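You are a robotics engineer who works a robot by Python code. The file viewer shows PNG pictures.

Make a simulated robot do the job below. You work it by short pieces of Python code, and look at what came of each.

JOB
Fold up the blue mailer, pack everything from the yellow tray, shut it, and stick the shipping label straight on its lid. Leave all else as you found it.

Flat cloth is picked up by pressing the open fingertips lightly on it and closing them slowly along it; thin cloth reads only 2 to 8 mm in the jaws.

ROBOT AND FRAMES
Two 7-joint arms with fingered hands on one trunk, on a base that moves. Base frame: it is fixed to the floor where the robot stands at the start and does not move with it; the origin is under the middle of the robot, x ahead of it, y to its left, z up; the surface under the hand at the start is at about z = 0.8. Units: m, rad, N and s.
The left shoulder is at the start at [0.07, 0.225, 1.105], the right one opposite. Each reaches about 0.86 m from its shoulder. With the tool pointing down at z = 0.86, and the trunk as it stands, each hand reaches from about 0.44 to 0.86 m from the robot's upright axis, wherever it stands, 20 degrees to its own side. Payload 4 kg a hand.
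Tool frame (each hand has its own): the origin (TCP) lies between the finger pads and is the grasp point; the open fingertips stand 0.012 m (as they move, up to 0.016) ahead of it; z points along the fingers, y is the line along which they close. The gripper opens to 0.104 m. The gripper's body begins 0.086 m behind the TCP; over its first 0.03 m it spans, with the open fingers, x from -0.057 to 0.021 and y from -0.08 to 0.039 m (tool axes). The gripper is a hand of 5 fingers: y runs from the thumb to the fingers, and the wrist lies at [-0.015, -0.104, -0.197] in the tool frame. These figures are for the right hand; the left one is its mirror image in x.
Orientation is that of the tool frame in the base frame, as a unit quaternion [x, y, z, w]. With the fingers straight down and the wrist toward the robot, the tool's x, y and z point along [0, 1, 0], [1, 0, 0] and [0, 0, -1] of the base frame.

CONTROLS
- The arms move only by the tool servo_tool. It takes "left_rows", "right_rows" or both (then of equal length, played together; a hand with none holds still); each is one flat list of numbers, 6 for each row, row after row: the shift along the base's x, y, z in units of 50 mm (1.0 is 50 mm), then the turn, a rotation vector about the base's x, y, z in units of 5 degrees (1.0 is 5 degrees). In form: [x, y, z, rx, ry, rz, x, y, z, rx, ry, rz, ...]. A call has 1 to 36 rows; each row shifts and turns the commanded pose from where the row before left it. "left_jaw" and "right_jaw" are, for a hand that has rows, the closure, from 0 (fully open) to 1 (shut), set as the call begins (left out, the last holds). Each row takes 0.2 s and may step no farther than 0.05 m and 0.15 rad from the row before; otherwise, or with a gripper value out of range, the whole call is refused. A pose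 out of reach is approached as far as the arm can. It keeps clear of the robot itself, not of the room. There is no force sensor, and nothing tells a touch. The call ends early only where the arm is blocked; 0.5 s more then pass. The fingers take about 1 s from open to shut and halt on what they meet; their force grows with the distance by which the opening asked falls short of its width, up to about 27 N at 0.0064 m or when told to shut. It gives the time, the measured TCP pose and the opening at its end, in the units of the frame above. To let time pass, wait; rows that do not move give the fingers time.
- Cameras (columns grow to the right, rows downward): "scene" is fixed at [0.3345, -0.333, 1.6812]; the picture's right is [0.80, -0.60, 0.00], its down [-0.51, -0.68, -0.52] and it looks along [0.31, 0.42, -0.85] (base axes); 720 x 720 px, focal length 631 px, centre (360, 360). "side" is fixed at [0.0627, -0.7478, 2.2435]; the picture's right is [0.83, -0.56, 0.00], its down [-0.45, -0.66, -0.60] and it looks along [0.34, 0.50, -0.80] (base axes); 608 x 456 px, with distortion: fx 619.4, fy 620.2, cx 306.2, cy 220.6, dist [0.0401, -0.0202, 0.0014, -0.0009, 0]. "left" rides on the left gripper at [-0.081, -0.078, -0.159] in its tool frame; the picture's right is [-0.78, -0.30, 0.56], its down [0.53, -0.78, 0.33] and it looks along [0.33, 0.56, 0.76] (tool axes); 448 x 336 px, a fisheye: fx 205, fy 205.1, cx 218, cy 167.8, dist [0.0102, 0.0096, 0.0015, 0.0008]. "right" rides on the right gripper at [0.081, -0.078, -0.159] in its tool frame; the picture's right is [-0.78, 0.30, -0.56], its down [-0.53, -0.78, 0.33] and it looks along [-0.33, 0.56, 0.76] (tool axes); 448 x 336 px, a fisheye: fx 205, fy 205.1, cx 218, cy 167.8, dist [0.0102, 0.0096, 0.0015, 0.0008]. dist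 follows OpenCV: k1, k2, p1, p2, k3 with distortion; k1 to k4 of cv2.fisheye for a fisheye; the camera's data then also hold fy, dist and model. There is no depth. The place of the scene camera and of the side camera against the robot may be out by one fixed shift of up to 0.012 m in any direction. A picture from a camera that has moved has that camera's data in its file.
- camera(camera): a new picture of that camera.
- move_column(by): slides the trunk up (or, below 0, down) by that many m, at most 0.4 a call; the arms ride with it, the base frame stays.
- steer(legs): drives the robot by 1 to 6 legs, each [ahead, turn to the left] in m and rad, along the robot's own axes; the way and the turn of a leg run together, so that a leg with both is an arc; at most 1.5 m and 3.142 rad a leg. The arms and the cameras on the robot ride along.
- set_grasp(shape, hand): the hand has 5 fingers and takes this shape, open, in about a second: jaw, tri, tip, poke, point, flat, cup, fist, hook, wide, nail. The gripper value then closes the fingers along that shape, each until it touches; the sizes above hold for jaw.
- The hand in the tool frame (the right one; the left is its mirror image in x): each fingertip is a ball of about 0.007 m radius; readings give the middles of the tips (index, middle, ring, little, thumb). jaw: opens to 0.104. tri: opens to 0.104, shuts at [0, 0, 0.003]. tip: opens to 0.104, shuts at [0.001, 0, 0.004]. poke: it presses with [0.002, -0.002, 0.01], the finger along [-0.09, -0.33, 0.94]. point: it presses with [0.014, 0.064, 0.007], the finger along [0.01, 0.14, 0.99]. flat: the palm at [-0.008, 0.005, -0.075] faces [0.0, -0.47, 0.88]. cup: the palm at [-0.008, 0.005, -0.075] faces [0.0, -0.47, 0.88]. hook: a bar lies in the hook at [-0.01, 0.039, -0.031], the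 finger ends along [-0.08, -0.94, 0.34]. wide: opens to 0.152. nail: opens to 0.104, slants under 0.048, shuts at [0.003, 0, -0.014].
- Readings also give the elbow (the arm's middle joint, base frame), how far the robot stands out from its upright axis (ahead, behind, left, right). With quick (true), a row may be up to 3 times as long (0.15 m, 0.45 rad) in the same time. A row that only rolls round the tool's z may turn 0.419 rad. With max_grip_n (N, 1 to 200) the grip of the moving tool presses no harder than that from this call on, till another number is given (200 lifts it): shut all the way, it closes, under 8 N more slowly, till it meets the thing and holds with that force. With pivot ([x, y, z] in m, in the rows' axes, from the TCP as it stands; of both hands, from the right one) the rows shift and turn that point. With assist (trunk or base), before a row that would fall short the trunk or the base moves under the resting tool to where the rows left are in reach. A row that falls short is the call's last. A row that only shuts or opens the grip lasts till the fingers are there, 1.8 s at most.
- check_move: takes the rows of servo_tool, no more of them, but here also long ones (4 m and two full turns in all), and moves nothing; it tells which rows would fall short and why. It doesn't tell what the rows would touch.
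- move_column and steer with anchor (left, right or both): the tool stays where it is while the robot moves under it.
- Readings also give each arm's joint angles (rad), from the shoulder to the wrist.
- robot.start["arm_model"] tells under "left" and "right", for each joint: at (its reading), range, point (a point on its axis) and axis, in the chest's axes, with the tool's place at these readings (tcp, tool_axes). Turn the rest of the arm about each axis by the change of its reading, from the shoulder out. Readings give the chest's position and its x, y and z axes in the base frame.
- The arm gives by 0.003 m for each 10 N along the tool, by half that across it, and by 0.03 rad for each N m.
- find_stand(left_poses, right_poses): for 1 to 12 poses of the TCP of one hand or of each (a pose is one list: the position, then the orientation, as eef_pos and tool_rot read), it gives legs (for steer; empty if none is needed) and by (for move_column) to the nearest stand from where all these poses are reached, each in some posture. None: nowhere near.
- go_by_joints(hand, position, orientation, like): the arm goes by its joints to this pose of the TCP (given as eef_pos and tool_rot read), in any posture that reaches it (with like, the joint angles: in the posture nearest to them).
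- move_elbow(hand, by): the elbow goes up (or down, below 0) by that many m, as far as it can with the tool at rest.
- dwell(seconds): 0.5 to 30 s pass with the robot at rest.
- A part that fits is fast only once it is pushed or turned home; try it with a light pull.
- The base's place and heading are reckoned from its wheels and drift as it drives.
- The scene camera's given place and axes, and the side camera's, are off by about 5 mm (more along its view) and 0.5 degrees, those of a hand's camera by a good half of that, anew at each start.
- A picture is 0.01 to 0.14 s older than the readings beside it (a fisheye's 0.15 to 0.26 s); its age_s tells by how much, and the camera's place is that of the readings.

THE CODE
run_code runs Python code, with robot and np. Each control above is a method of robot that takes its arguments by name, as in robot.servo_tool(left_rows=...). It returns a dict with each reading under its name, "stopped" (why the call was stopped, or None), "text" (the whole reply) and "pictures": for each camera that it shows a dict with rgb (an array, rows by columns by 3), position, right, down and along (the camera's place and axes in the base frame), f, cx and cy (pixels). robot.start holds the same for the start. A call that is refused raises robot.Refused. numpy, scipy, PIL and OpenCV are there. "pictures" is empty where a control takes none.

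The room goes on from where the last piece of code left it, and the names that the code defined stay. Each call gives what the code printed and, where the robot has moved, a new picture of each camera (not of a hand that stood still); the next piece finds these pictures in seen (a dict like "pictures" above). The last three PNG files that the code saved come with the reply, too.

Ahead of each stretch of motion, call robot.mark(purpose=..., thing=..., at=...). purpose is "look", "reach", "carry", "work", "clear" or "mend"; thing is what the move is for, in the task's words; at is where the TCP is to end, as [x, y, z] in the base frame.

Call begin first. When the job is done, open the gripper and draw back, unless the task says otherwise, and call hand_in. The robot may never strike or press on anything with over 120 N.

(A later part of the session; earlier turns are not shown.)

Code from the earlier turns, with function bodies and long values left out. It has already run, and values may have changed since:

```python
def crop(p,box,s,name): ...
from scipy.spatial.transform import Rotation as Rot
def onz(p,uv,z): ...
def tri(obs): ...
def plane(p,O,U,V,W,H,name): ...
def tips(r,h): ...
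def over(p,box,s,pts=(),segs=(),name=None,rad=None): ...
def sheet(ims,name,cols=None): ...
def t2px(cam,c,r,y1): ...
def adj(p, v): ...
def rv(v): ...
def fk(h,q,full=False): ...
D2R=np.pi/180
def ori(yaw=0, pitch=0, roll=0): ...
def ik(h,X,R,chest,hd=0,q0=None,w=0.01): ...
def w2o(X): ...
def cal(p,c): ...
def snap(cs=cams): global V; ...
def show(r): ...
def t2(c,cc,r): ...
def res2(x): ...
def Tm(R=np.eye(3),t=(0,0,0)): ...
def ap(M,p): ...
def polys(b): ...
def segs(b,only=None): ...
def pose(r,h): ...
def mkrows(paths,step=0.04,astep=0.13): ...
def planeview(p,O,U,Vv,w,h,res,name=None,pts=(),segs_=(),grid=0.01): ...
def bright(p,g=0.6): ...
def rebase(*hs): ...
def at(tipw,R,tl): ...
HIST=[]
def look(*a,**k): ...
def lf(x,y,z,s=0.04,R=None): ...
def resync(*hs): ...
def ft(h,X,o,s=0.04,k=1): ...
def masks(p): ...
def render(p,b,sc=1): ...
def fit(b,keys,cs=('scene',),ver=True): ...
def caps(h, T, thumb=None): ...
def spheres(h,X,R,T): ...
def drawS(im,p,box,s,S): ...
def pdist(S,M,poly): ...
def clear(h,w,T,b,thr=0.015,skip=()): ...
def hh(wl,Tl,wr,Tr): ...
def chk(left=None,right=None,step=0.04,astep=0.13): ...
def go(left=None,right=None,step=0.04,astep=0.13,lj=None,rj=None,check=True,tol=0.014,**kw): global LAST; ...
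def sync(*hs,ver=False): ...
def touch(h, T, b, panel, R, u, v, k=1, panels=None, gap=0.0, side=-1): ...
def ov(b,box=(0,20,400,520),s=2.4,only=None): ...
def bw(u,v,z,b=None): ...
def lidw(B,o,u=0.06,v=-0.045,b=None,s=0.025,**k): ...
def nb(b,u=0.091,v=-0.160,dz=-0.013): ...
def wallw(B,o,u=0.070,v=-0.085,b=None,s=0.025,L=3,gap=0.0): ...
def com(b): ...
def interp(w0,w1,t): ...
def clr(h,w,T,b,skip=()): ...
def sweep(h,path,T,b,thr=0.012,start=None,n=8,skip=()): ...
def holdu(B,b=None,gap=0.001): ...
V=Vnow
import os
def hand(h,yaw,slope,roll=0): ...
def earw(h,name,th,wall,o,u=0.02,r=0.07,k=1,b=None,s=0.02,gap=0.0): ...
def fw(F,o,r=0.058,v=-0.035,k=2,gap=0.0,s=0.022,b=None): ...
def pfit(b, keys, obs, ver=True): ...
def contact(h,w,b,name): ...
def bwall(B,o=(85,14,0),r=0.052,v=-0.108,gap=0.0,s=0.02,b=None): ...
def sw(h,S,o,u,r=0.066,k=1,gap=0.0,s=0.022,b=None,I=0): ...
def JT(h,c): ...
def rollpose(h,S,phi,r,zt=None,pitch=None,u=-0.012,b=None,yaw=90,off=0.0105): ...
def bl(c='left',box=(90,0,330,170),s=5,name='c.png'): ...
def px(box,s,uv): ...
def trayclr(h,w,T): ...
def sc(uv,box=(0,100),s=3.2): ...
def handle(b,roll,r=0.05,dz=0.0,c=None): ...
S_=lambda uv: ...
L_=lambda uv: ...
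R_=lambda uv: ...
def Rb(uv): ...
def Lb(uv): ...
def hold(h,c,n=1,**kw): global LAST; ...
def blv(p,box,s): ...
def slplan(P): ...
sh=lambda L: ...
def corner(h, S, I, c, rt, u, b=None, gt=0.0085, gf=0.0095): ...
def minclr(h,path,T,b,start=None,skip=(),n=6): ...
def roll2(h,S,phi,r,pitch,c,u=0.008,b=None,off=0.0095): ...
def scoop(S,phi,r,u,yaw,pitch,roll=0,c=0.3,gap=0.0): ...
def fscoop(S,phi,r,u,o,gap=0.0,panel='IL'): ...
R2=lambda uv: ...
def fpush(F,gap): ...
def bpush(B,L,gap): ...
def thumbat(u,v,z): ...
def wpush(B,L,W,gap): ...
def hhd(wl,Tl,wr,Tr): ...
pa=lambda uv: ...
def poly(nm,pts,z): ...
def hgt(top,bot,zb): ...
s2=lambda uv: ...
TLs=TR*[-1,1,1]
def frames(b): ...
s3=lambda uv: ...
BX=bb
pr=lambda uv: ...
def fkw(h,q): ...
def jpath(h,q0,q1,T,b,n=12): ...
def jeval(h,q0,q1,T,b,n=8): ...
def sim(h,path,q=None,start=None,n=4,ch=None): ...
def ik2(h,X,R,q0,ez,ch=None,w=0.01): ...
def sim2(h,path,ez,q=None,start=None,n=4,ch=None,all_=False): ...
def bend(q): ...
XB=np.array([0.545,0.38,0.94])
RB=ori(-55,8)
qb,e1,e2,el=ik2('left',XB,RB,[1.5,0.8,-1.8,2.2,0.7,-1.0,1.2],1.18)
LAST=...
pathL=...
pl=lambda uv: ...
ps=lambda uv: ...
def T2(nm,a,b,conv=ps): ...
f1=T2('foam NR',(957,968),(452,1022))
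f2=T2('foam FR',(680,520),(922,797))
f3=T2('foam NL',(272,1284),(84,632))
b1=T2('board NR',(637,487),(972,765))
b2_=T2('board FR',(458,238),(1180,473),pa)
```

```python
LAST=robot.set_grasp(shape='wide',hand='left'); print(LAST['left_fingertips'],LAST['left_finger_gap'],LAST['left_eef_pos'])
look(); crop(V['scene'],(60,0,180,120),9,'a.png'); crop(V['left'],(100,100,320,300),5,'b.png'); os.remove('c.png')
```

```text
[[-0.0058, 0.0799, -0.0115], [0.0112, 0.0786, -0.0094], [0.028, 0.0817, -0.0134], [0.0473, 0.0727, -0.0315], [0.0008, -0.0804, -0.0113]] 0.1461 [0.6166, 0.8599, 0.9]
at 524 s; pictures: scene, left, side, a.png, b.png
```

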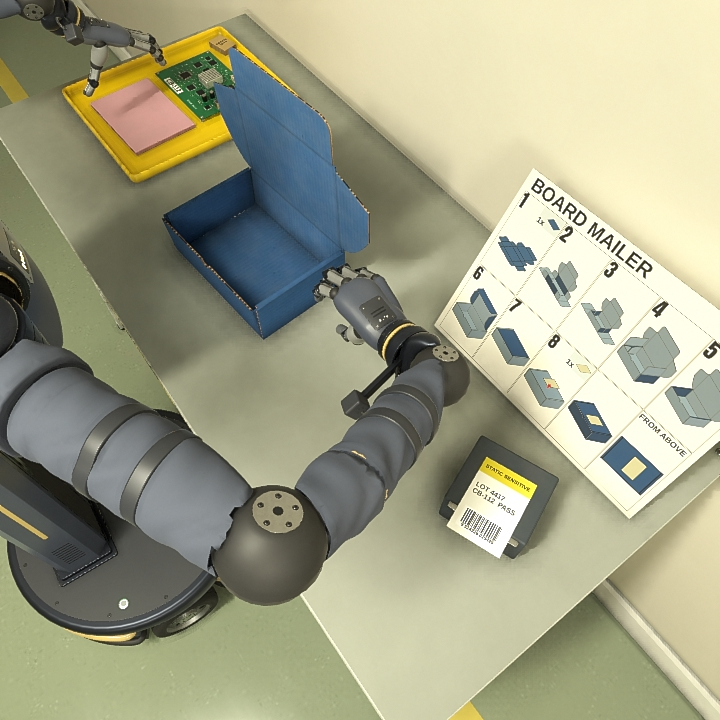

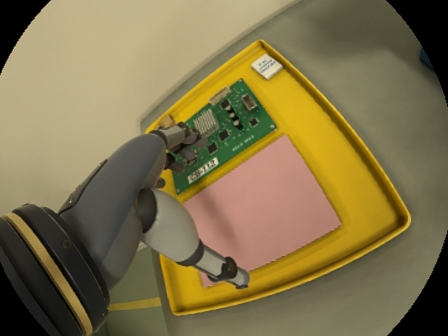

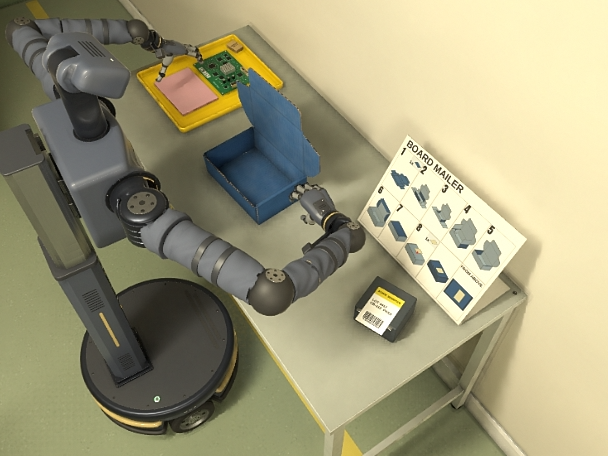

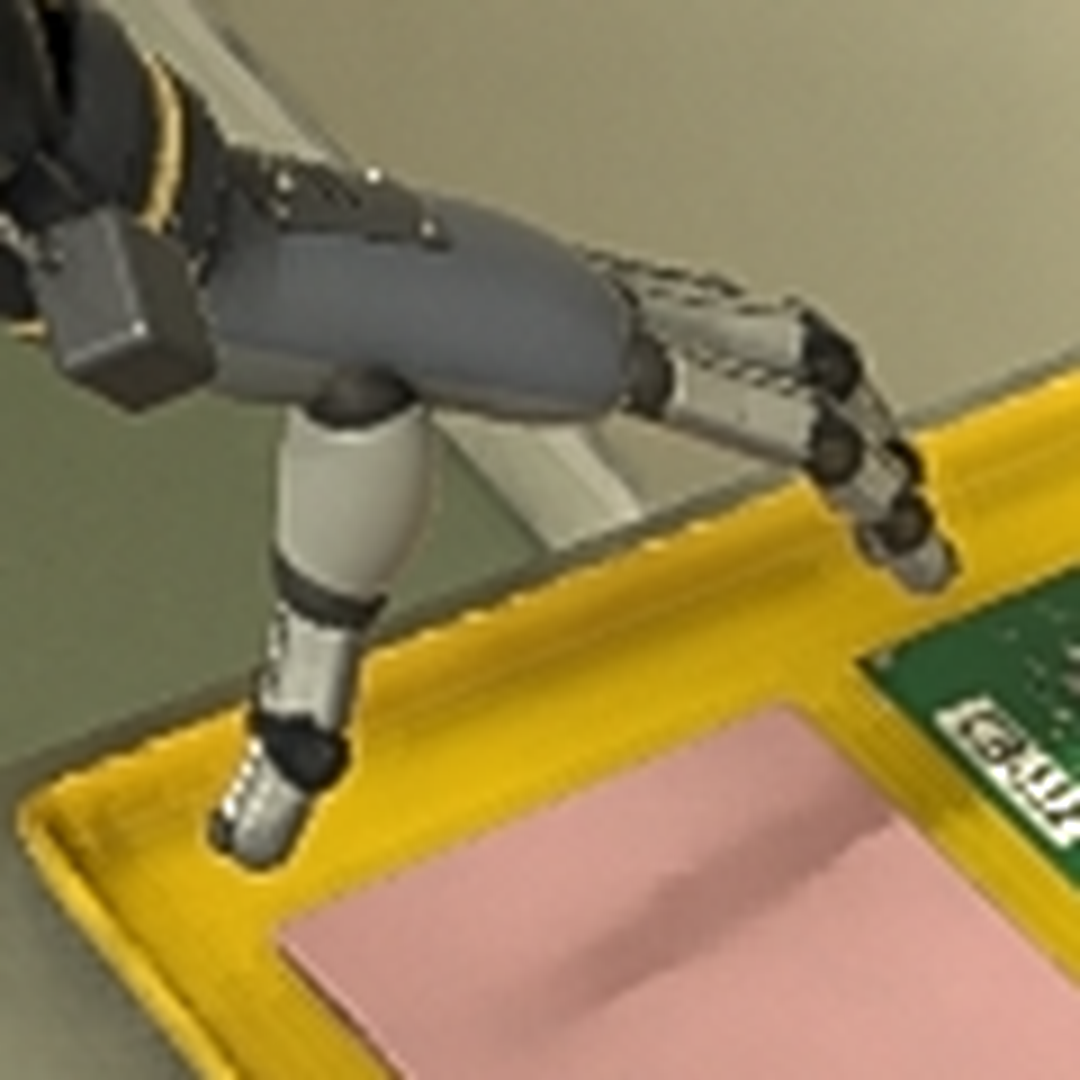

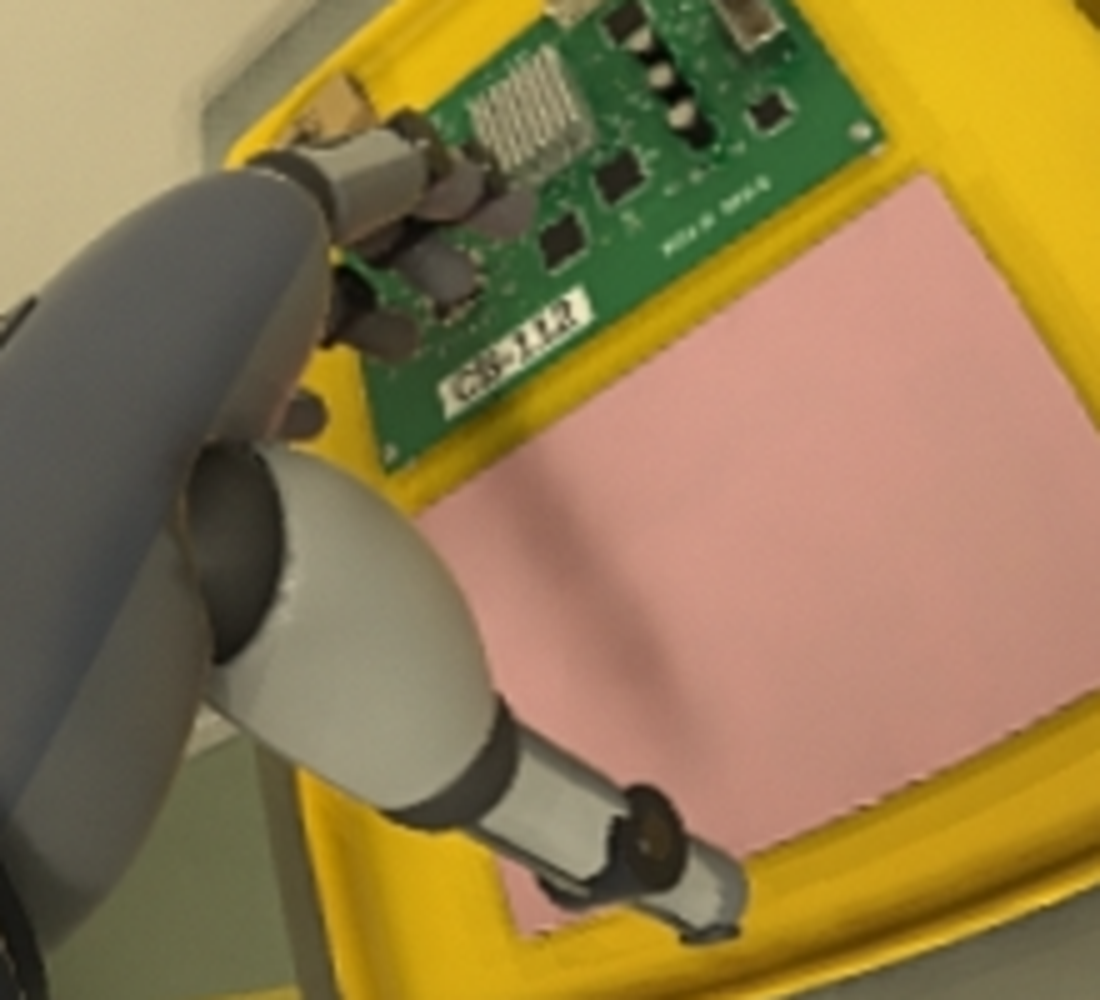

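```python
FC=(f2+f3)/2; fy=3.2; Rf=ori(fy,0); ex=np.array([np.cos(fy*D2R),np.sin(fy*D2R),0]); ey=np.array([-ex[1],ex[0],0])
Xg=FC-ex*0.0012-ey*0.004; Xg[2]=0.8035
robot.mark(purpose='reach',thing='foam pad',at=[float(x) for x in Xg])
go(left=[(Xg+[0,0,0.04],Rf,0.035),(Xg+[0,0,0.014],Rf,0.015)],lj=0.0)
print(LAST['left_fingertips']); Tw=tips(LAST,'left'); print(np.round((Tw-FC)@np.array([ex,ey,[0,0,1]]).T,4))
look(); over(V['scene'],(70,30,220,170),7,Tw,(),'a.png',rad=.007); over(V['left'],(100,80,380,330),4,Tw,(),'b.png',rad=.007); os.remove('c.png')
```

```text
4 rows: every row is in reach
left t 525.2 pos [0.6283 0.8706 0.8161] err mm [ 1.2  1.9 -1.4] deg [ 0.1  0.2 -0. ] gap 0.1518 q [1.367, 1.641, -1.885, 1.805, 1.065, -0.473, 0.586] el [0.2566, 0.9231, 1.1692]
[[-0.0057, 0.0826, -0.0147], [0.0115, 0.0832, -0.0143], [0.0283, 0.0832, -0.0165], [0.0464, 0.0779, -0.0373], [-0.0009, -0.083, -0.0142]]
[[ 0.0828 -0.0079  0.0167]
 [ 0.0834  0.0093  0.0164]
 [ 0.0834  0.0261  0.0186]
 [ 0.0782  0.0441  0.0394]
 [-0.0828 -0.003   0.0169]]
at 525 s; pictures: scene, left, side, a.png, b.png
```

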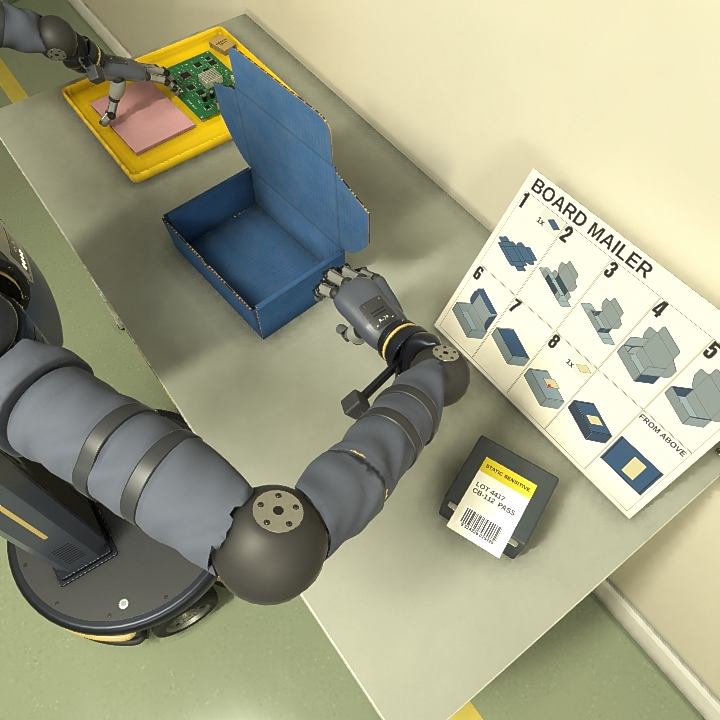

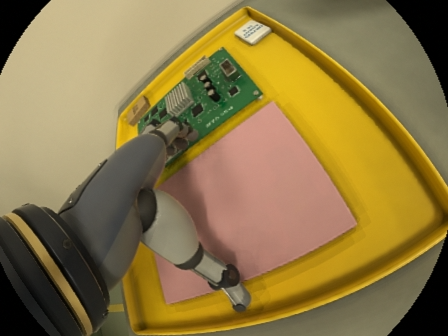

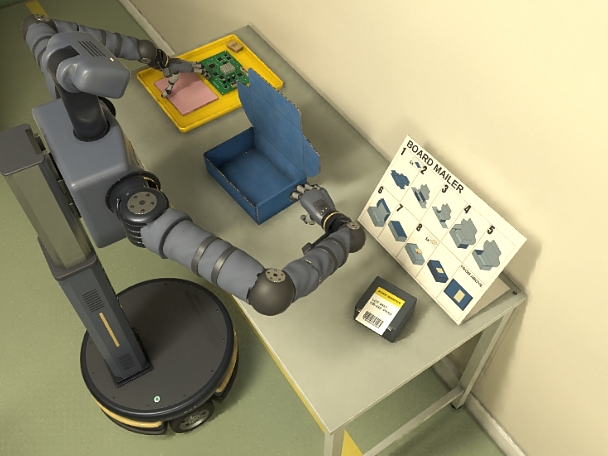

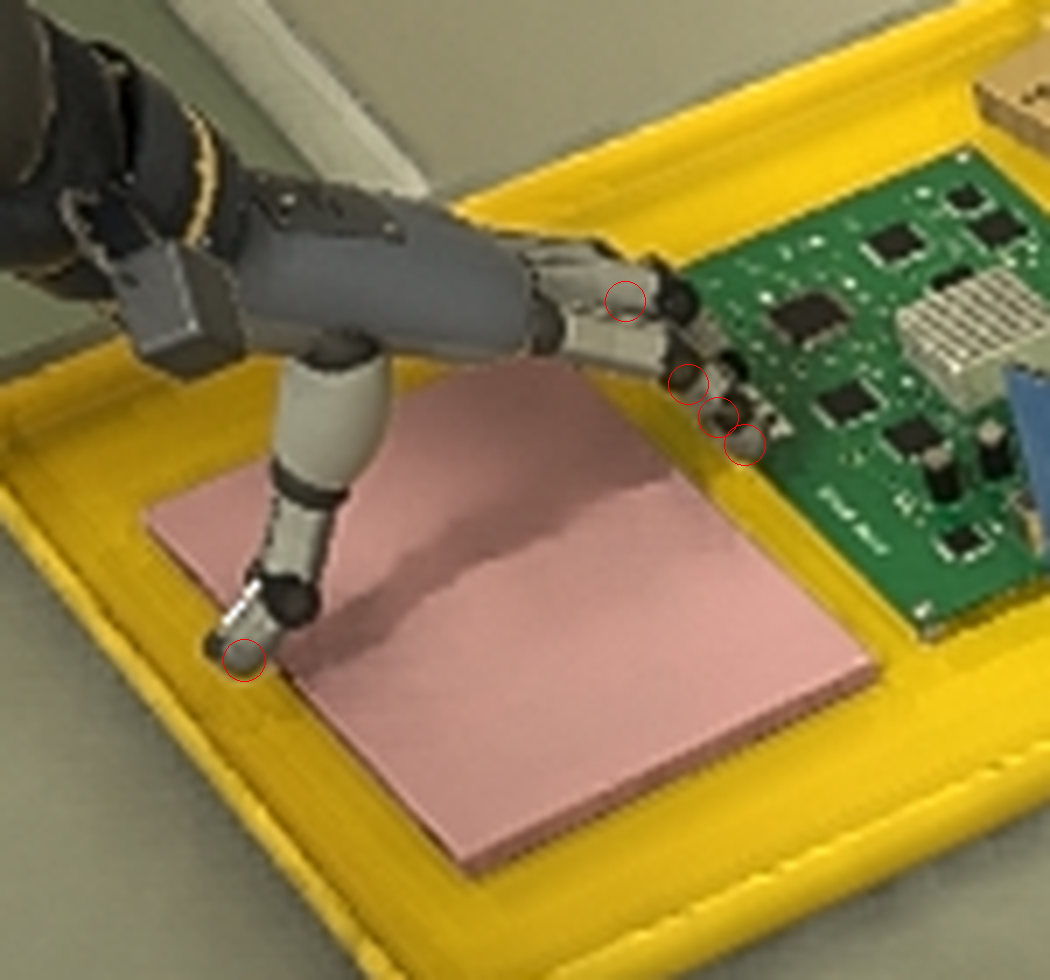

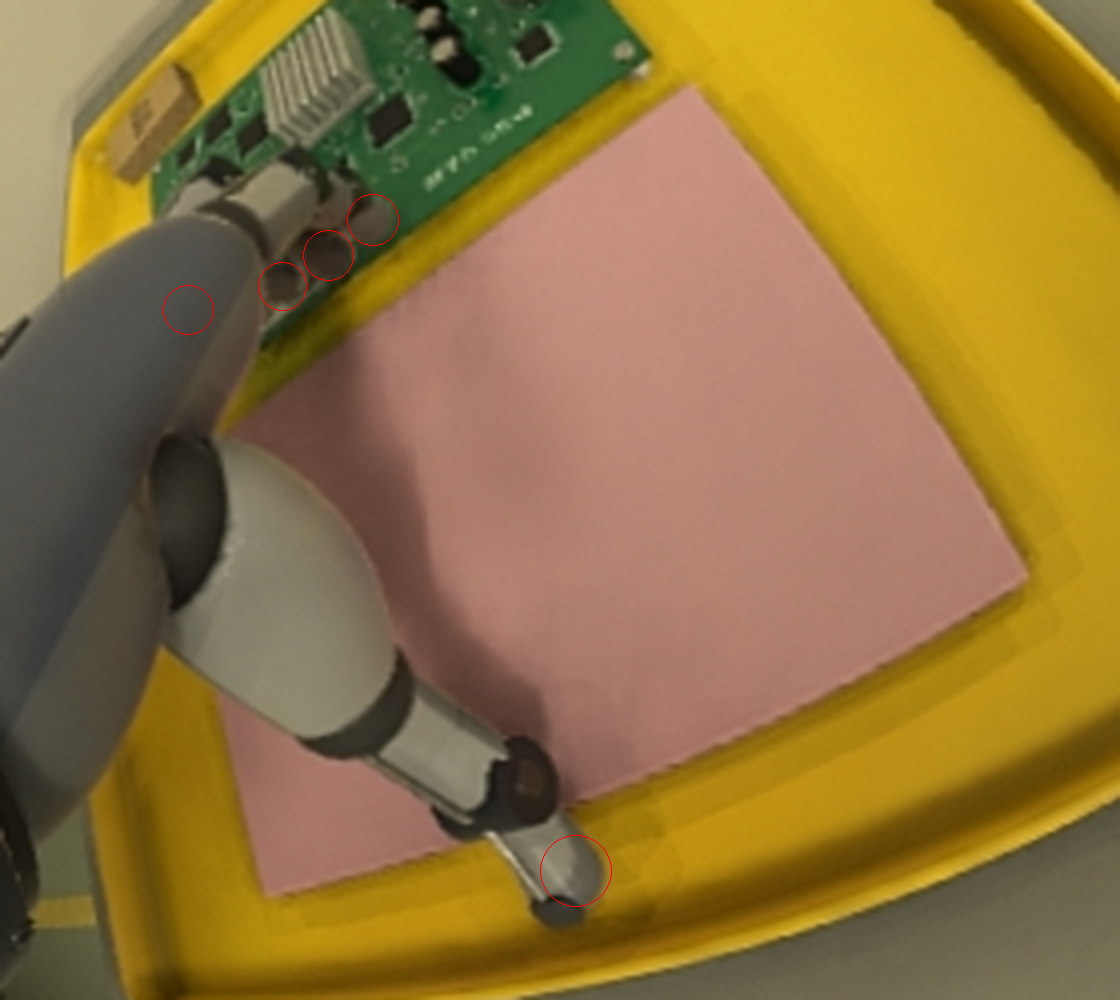

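```python
Xg=FC-ex*0.0028-ey*0.004; Xg[2]=0.8025
go(left=[(Xg+[0,0,0.008],Rf,0.004),(Xg,Rf,0.004)],lj=0.03)
print(LAST['left_fingertips']); Tw=tips(LAST,'left'); print(np.round((Tw-FC)@np.array([ex,ey,[0,0,1]]).T,4))
hold('left',1.0,1,max_grip_n=6)
Tw=tips(LAST,'left'); print(np.round((Tw-FC)@np.array([ex,ey,[0,0,1]]).T,4))
look(); over(V['scene'],(70,30,220,170),7,Tw,(),'a.png',rad=.007); over(V['left'],(100,80,380,330),4,Tw,(),'b.png',rad=.007); os.remove('c.png')
```

```text
4 rows: every row is in reach
left t 526.5 pos [0.6261 0.8674 0.8004] err mm [ 0.6 -1.2 -2.1] deg [-0.1  0.1 -0.3] gap 0.1498 q [1.342, 1.62, -1.908, 1.787, 1.007, -0.433, 0.648] el [0.2632, 0.9232, 1.1645]
[[-0.0062, 0.0814, -0.013], [0.0117, 0.0818, -0.0121], [0.0267, 0.0823, -0.0149], [0.045, 0.0736, -0.0342], [0.0005, -0.082, -0.0138]]
[[ 0.0791 -0.0118 -0.0004]
 [ 0.0796  0.0061 -0.0014]
 [ 0.0802  0.0211  0.0014]
 [ 0.0716  0.0395  0.0207]
 [-0.0842 -0.0043  0.0006]]
t 527.5 None [0.6281, 0.8679, 0.8054] 0.1412 [[-0.0066, 0.0782, -0.0097], [0.0107, 0.0767, -0.0066], [0.0282, 0.0763, -0.0107], [0.0431, 0.0583, -0.0205], [0.0, -0.0816, -0.0113]]
[[ 0.0779 -0.0116  0.002 ]
 [ 0.0764  0.0057 -0.0011]
 [ 0.076   0.0232  0.003 ]
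 [ 0.058   0.0381  0.0127]
 [-0.0819 -0.0047  0.0023]]
at 528 s; pictures: scene, left, side, a.png, b.png
```

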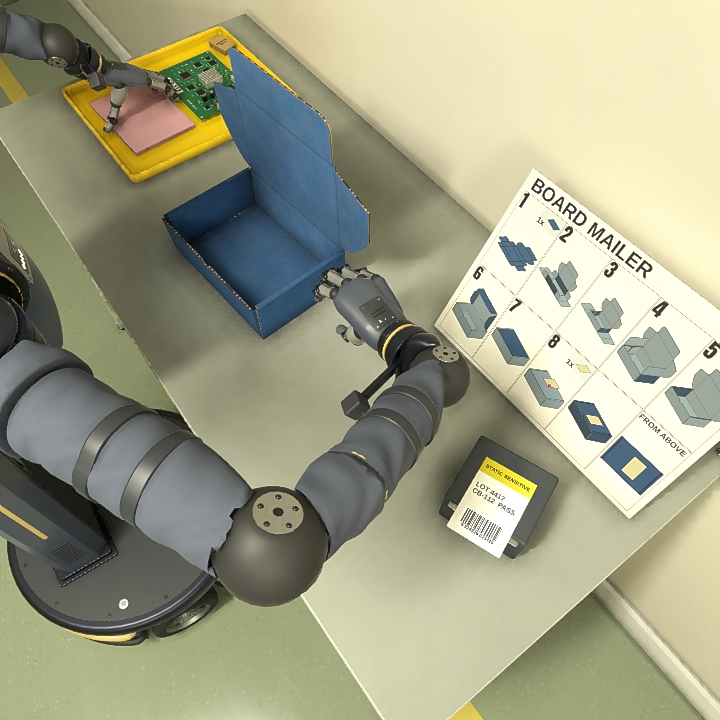

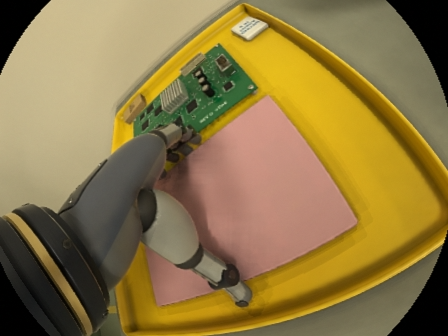

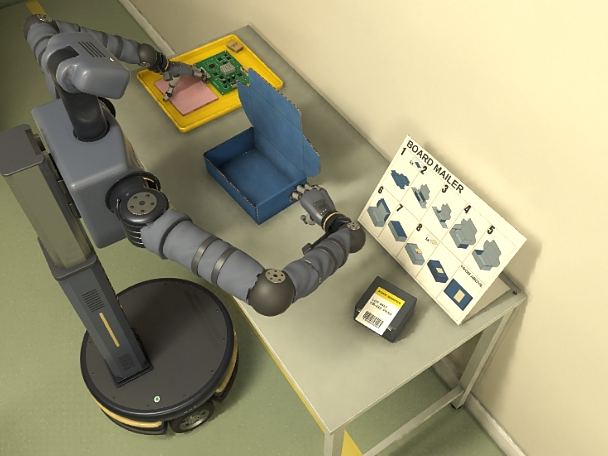

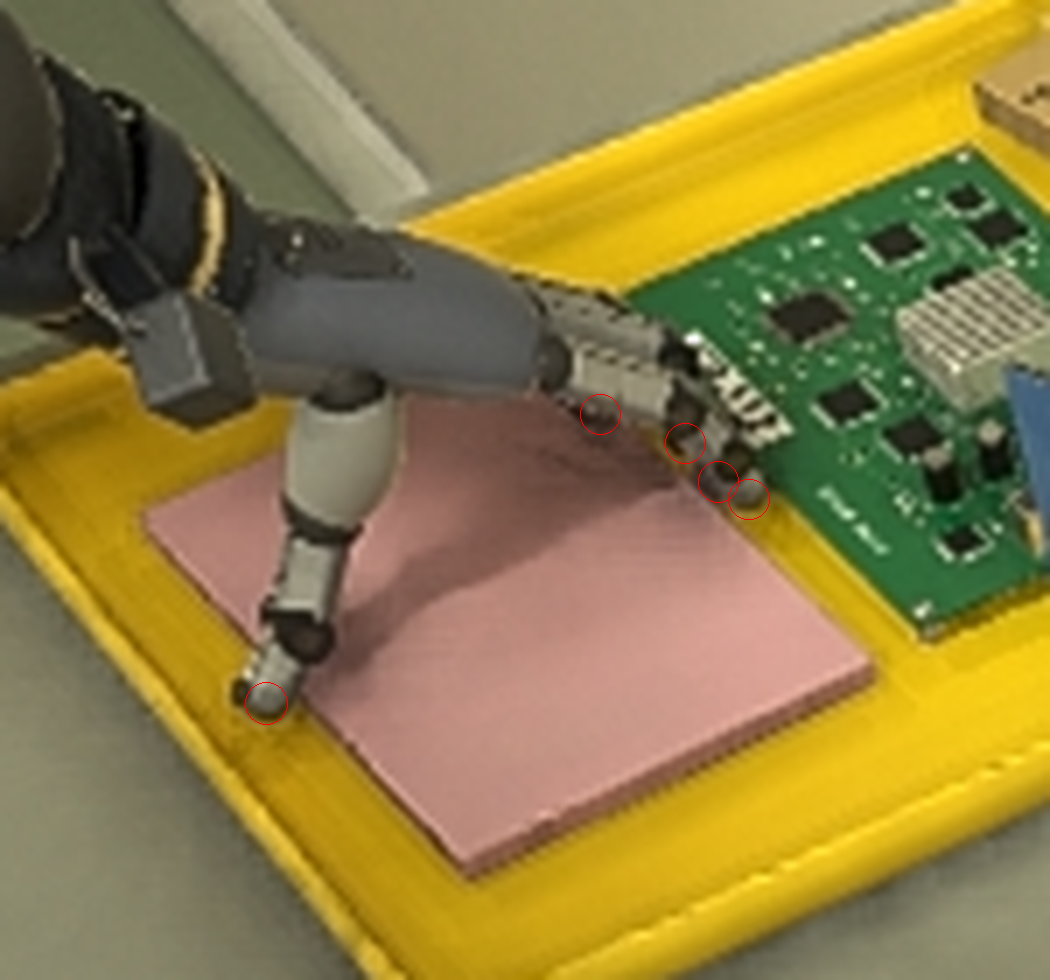

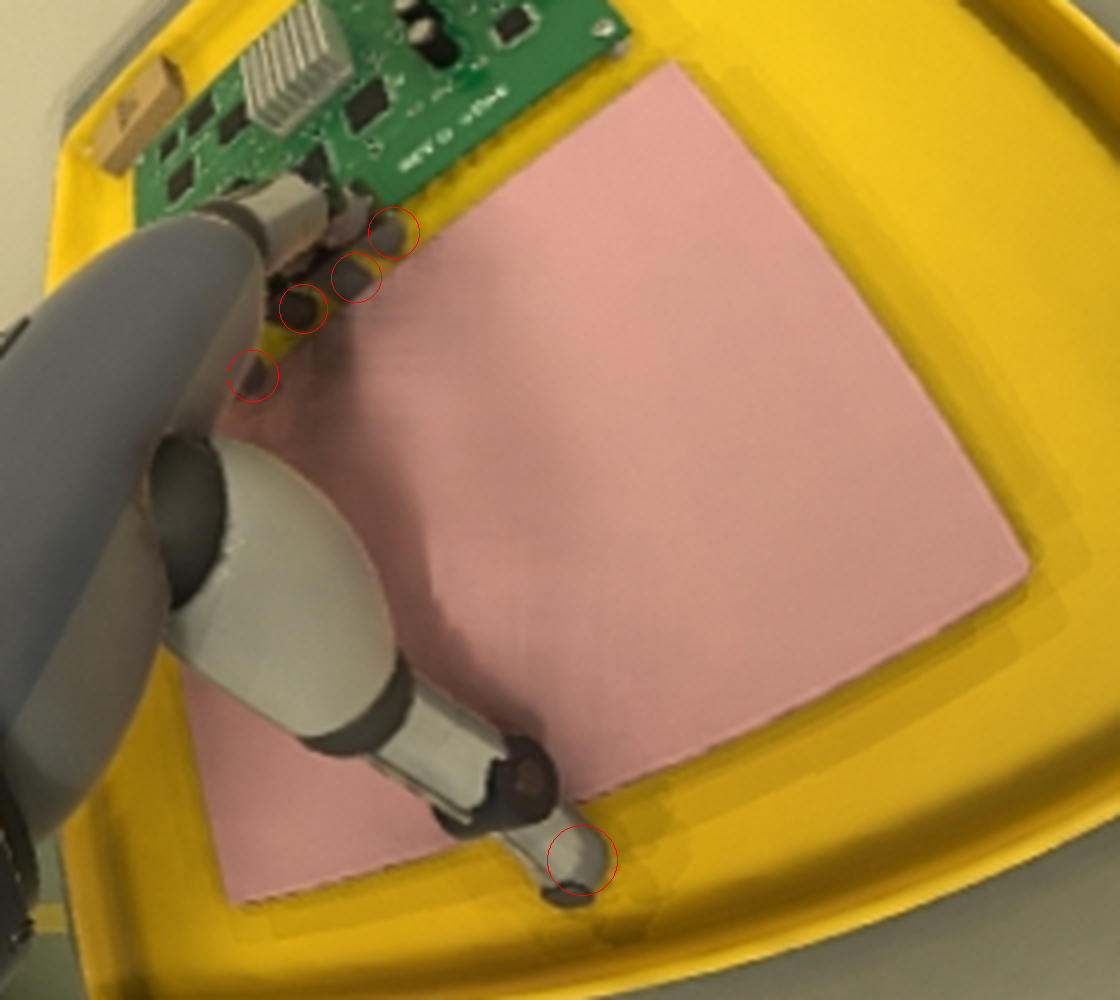

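```python
hold('left',1.0,3,max_grip_n=6)
Tw=tips(LAST,'left'); print(np.round((Tw-FC)@np.array([ex,ey,[0,0,1]]).T,4))
look(); over(V['scene'],(70,30,220,170),7,Tw,(),'a.png',rad=.007); over(V['left'],(100,80,380,330),4,Tw,(),'b.png',rad=.007); os.remove('c.png')
```

```text
t 528.8 None [0.6307, 0.868, 0.8081] 0.1367 [[-0.0066, 0.0782, -0.0097], [0.0114, 0.0725, -0.0011], [0.0285, 0.0774, -0.0106], [0.043, 0.0472, -0.0142], [0.0, -0.0816, -0.0113]]
[[ 0.0803 -0.0118  0.0061]
 [ 0.0749  0.0063 -0.0026]
 [ 0.0796  0.0233  0.007 ]
 [ 0.0493  0.0379  0.0099]
 [-0.0795 -0.0046  0.0036]]
at 529 s; pictures: scene, left, side, a.png, b.png
```

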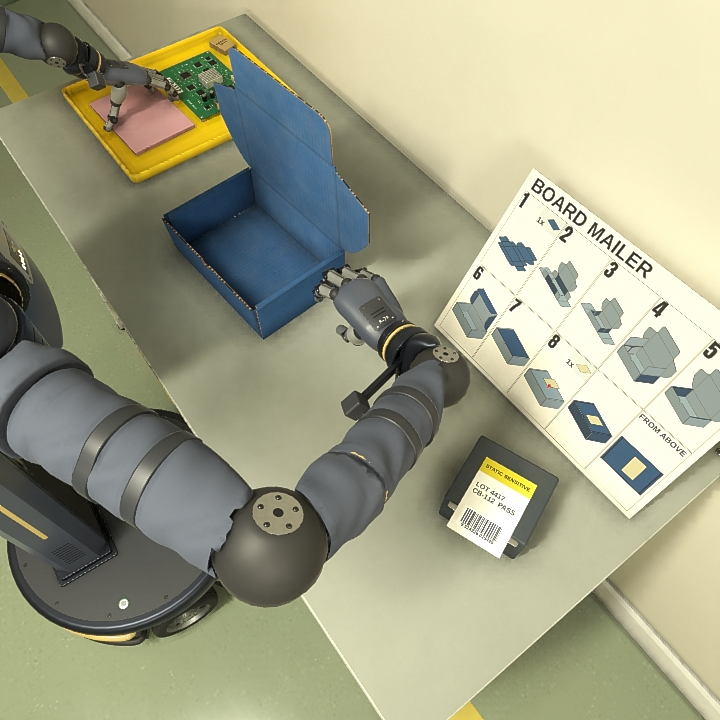

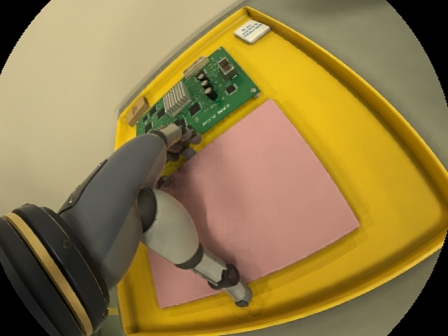

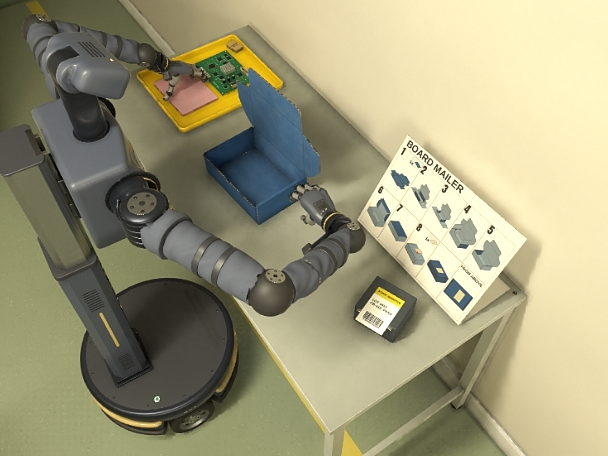

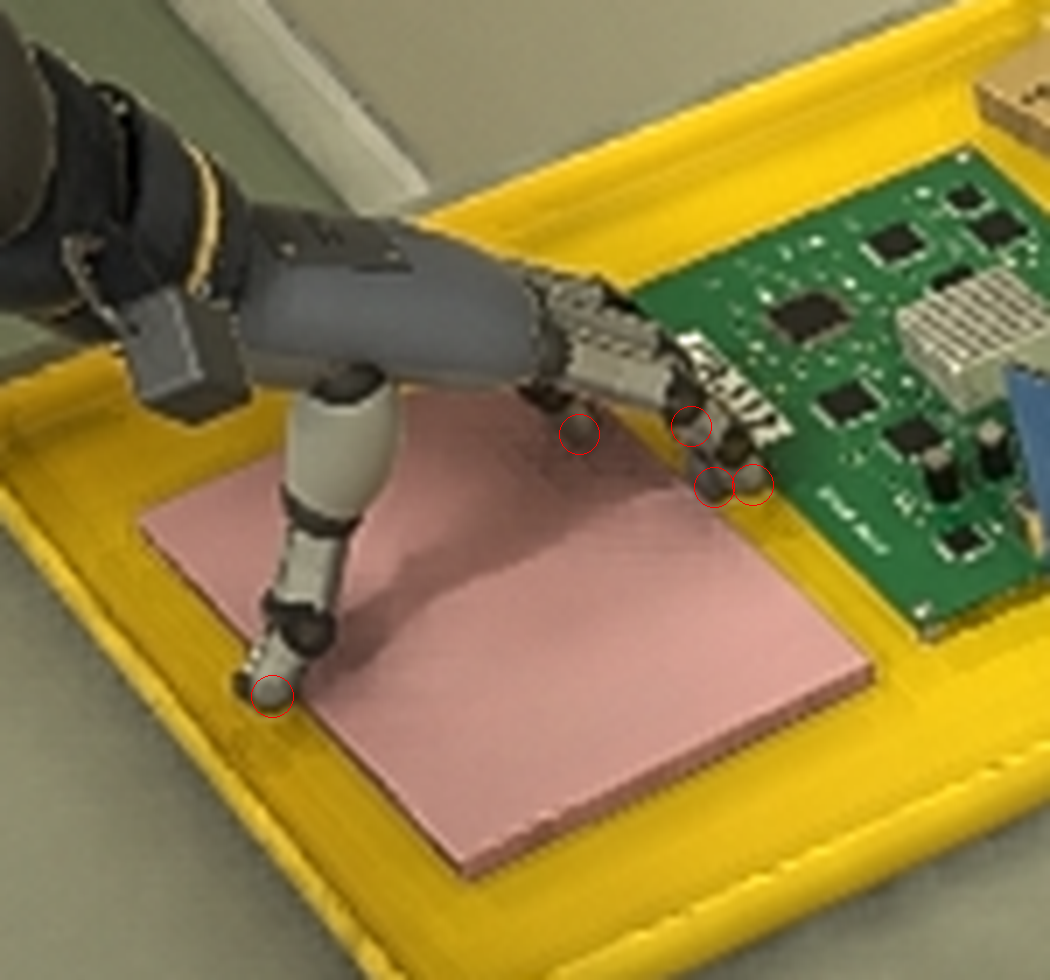

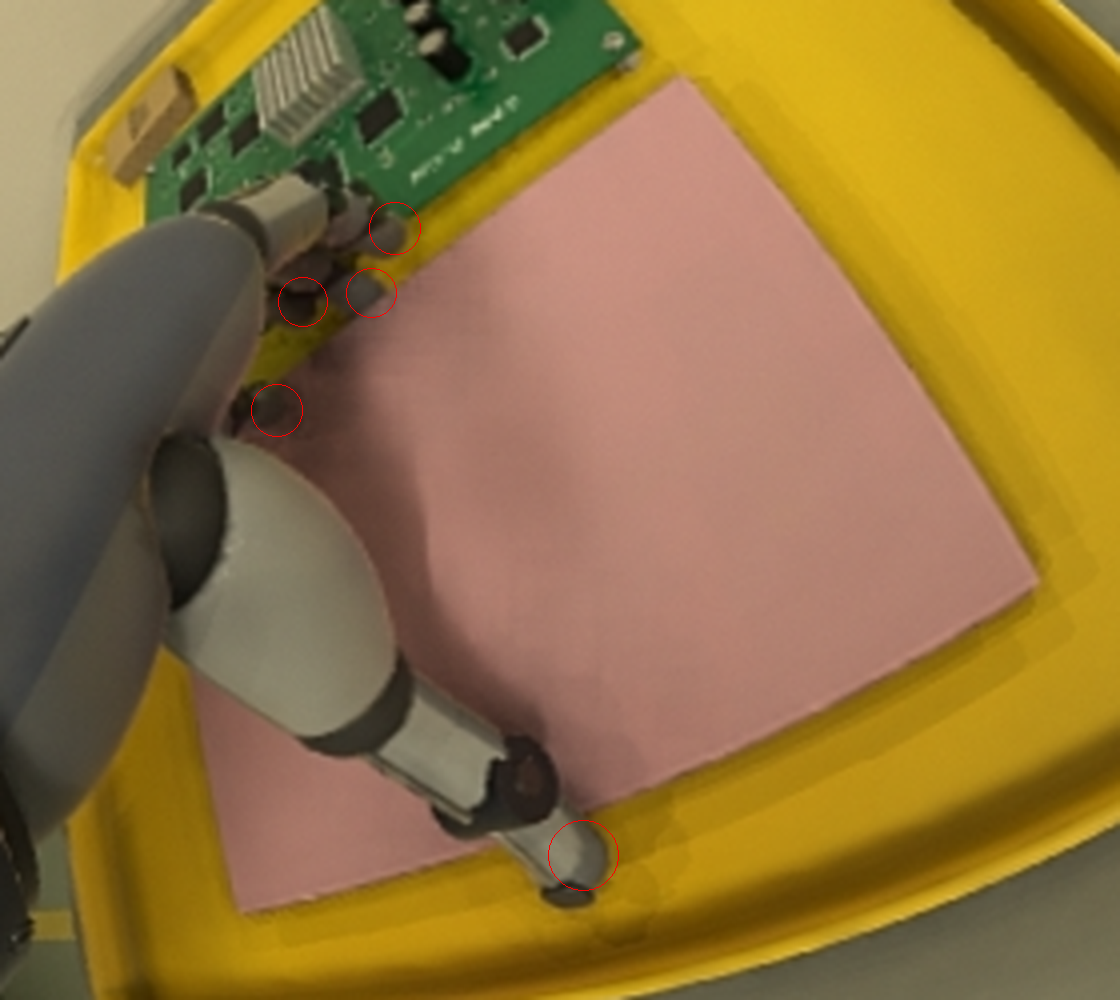

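```python
robot.mark(purpose='carry',thing='foam pad',at=[0.613,0.385,0.815])
go(left=[(Xg+[0.003,0,0.006],Rf,0.003),(Xg+[0.003,0,0.02],Rf,0.004)])
print(LAST['left_fingertips'])
Tw=tips(LAST,'left'); print(np.round((Tw-FC)@np.array([ex,ey,[0,0,1]]).T,4))
look(); over(V['scene'],(70,30,220,170),7,Tw,(),'a.png',rad=.007); over(V['left'],(100,80,380,330),4,Tw,(),'b.png',rad=.007); os.remove('c.png')
```

```text
7 rows: every row is in reach
left t 530.6 pos [0.6296 0.8689 0.8212] err mm [ 1.1  0.3 -1.3] deg [-0.   0.2 -0. ] gap 0.1171 q [1.36, 1.646, -1.862, 1.812, 1.077, -0.487, 0.578] el [0.2555, 0.921, 1.1675]
[[-0.0057, 0.0702, -0.0043], [0.0113, 0.0543, 0.0037], [0.0275, 0.0711, -0.0072], [0.0433, 0.0553, -0.0172], [0.0003, -0.0676, -0.0024]]
[[ 0.0715 -0.0097  0.0116]
 [ 0.0556  0.0073  0.0036]
 [ 0.0725  0.0235  0.0145]
 [ 0.0567  0.0393  0.0245]
 [-0.0663 -0.0036  0.0101]]
at 531 s; pictures: scene, left, side, a.png, b.png
```

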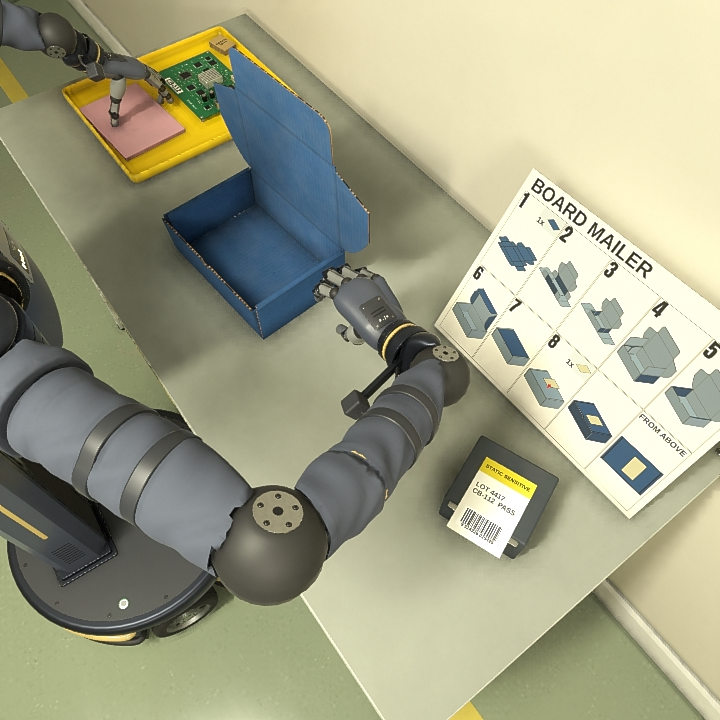

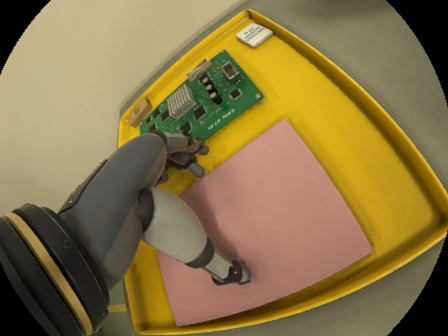

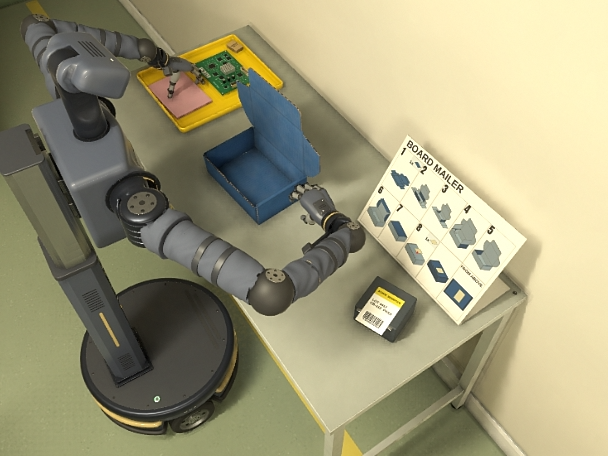

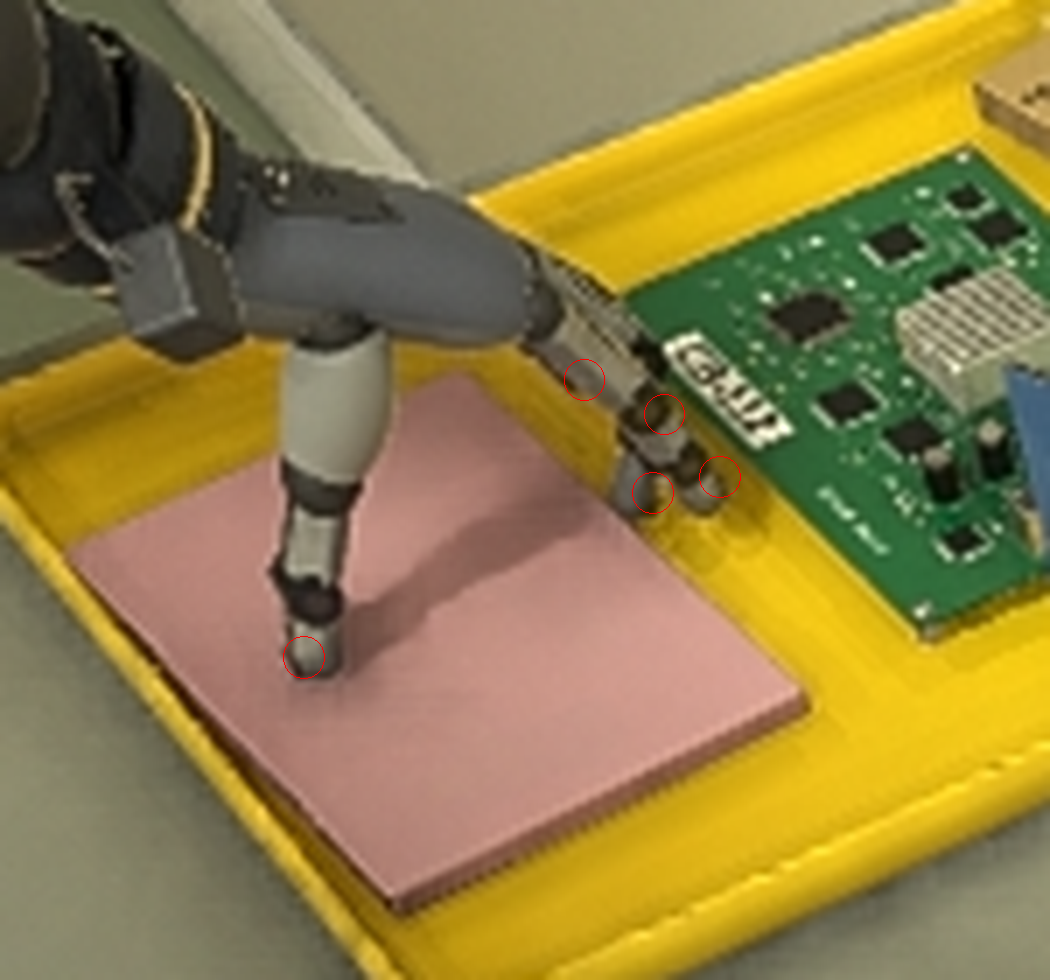

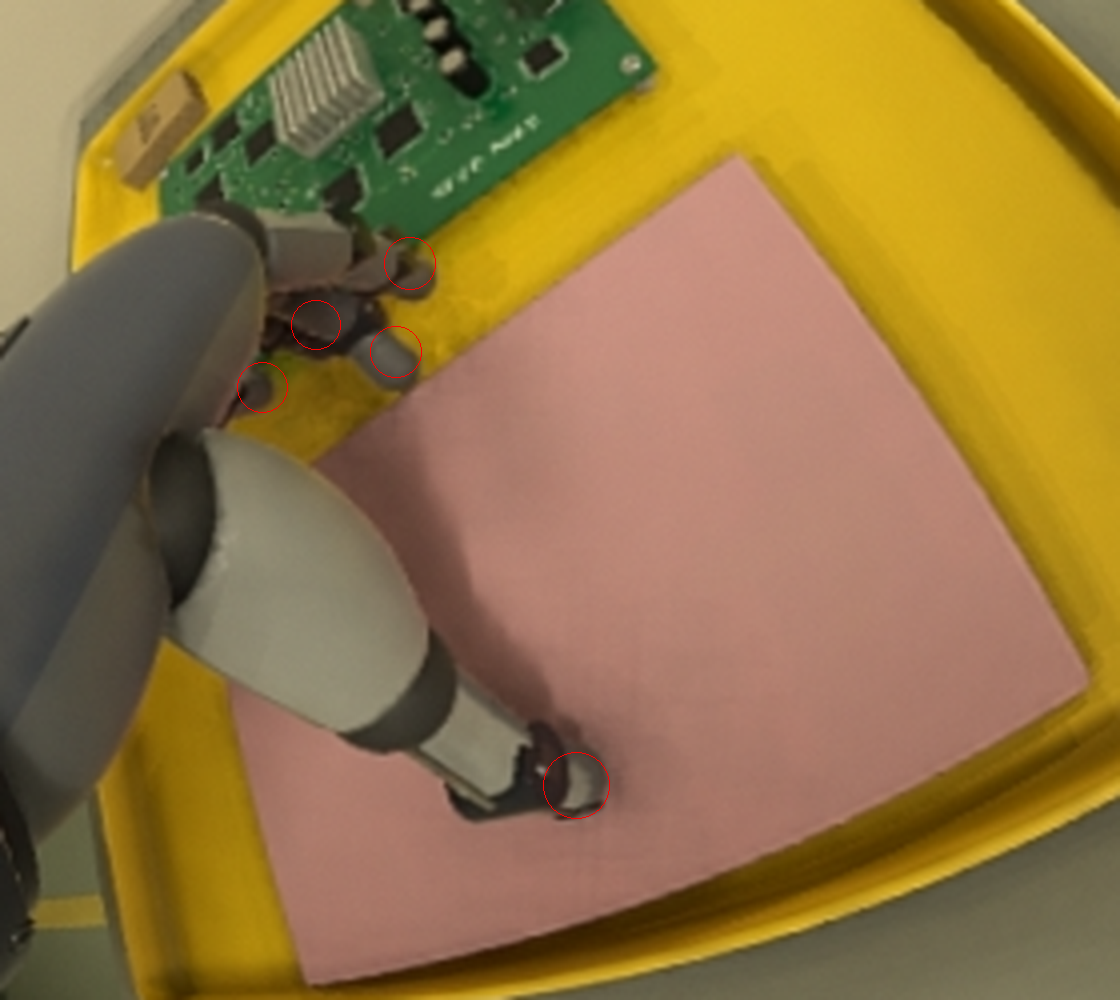

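```python
robot.mark(purpose='mend',thing='foam pad',at=[float(x) for x in Xg+[0,0,0.026]])
go(left=[(Xg+[0.0,0,0.026],Rf,0.004)],lj=0.1)
print(LAST['left_fingertips'])
look(); Tw=tips(LAST,'left'); over(V['scene'],(60,30,220,190),6.5,Tw,(),'a.png',rad=.007); over(V['left'],(100,80,400,336),4,Tw,(),'b.png',rad=.007); os.remove('c.png')
```

```text
2 rows: every row is in reach
left t 532.0 pos [0.6273 0.8707 0.8284] err mm [ 1.8  2.1 -0.1] deg [ 0.1  0.2 -0. ] gap 0.137 q [1.365, 1.663, -1.848, 1.826, 1.098, -0.504, 0.553] el [0.2493, 0.9202, 1.1696]
[[-0.0067, 0.0751, -0.0083], [0.0105, 0.0753, -0.0072], [0.0266, 0.0759, -0.0099], [0.0446, 0.0711, -0.0306], [-0.0001, -0.0757, -0.0075]]
at 532 s; pictures: scene, left, side, a.png, b.png
```

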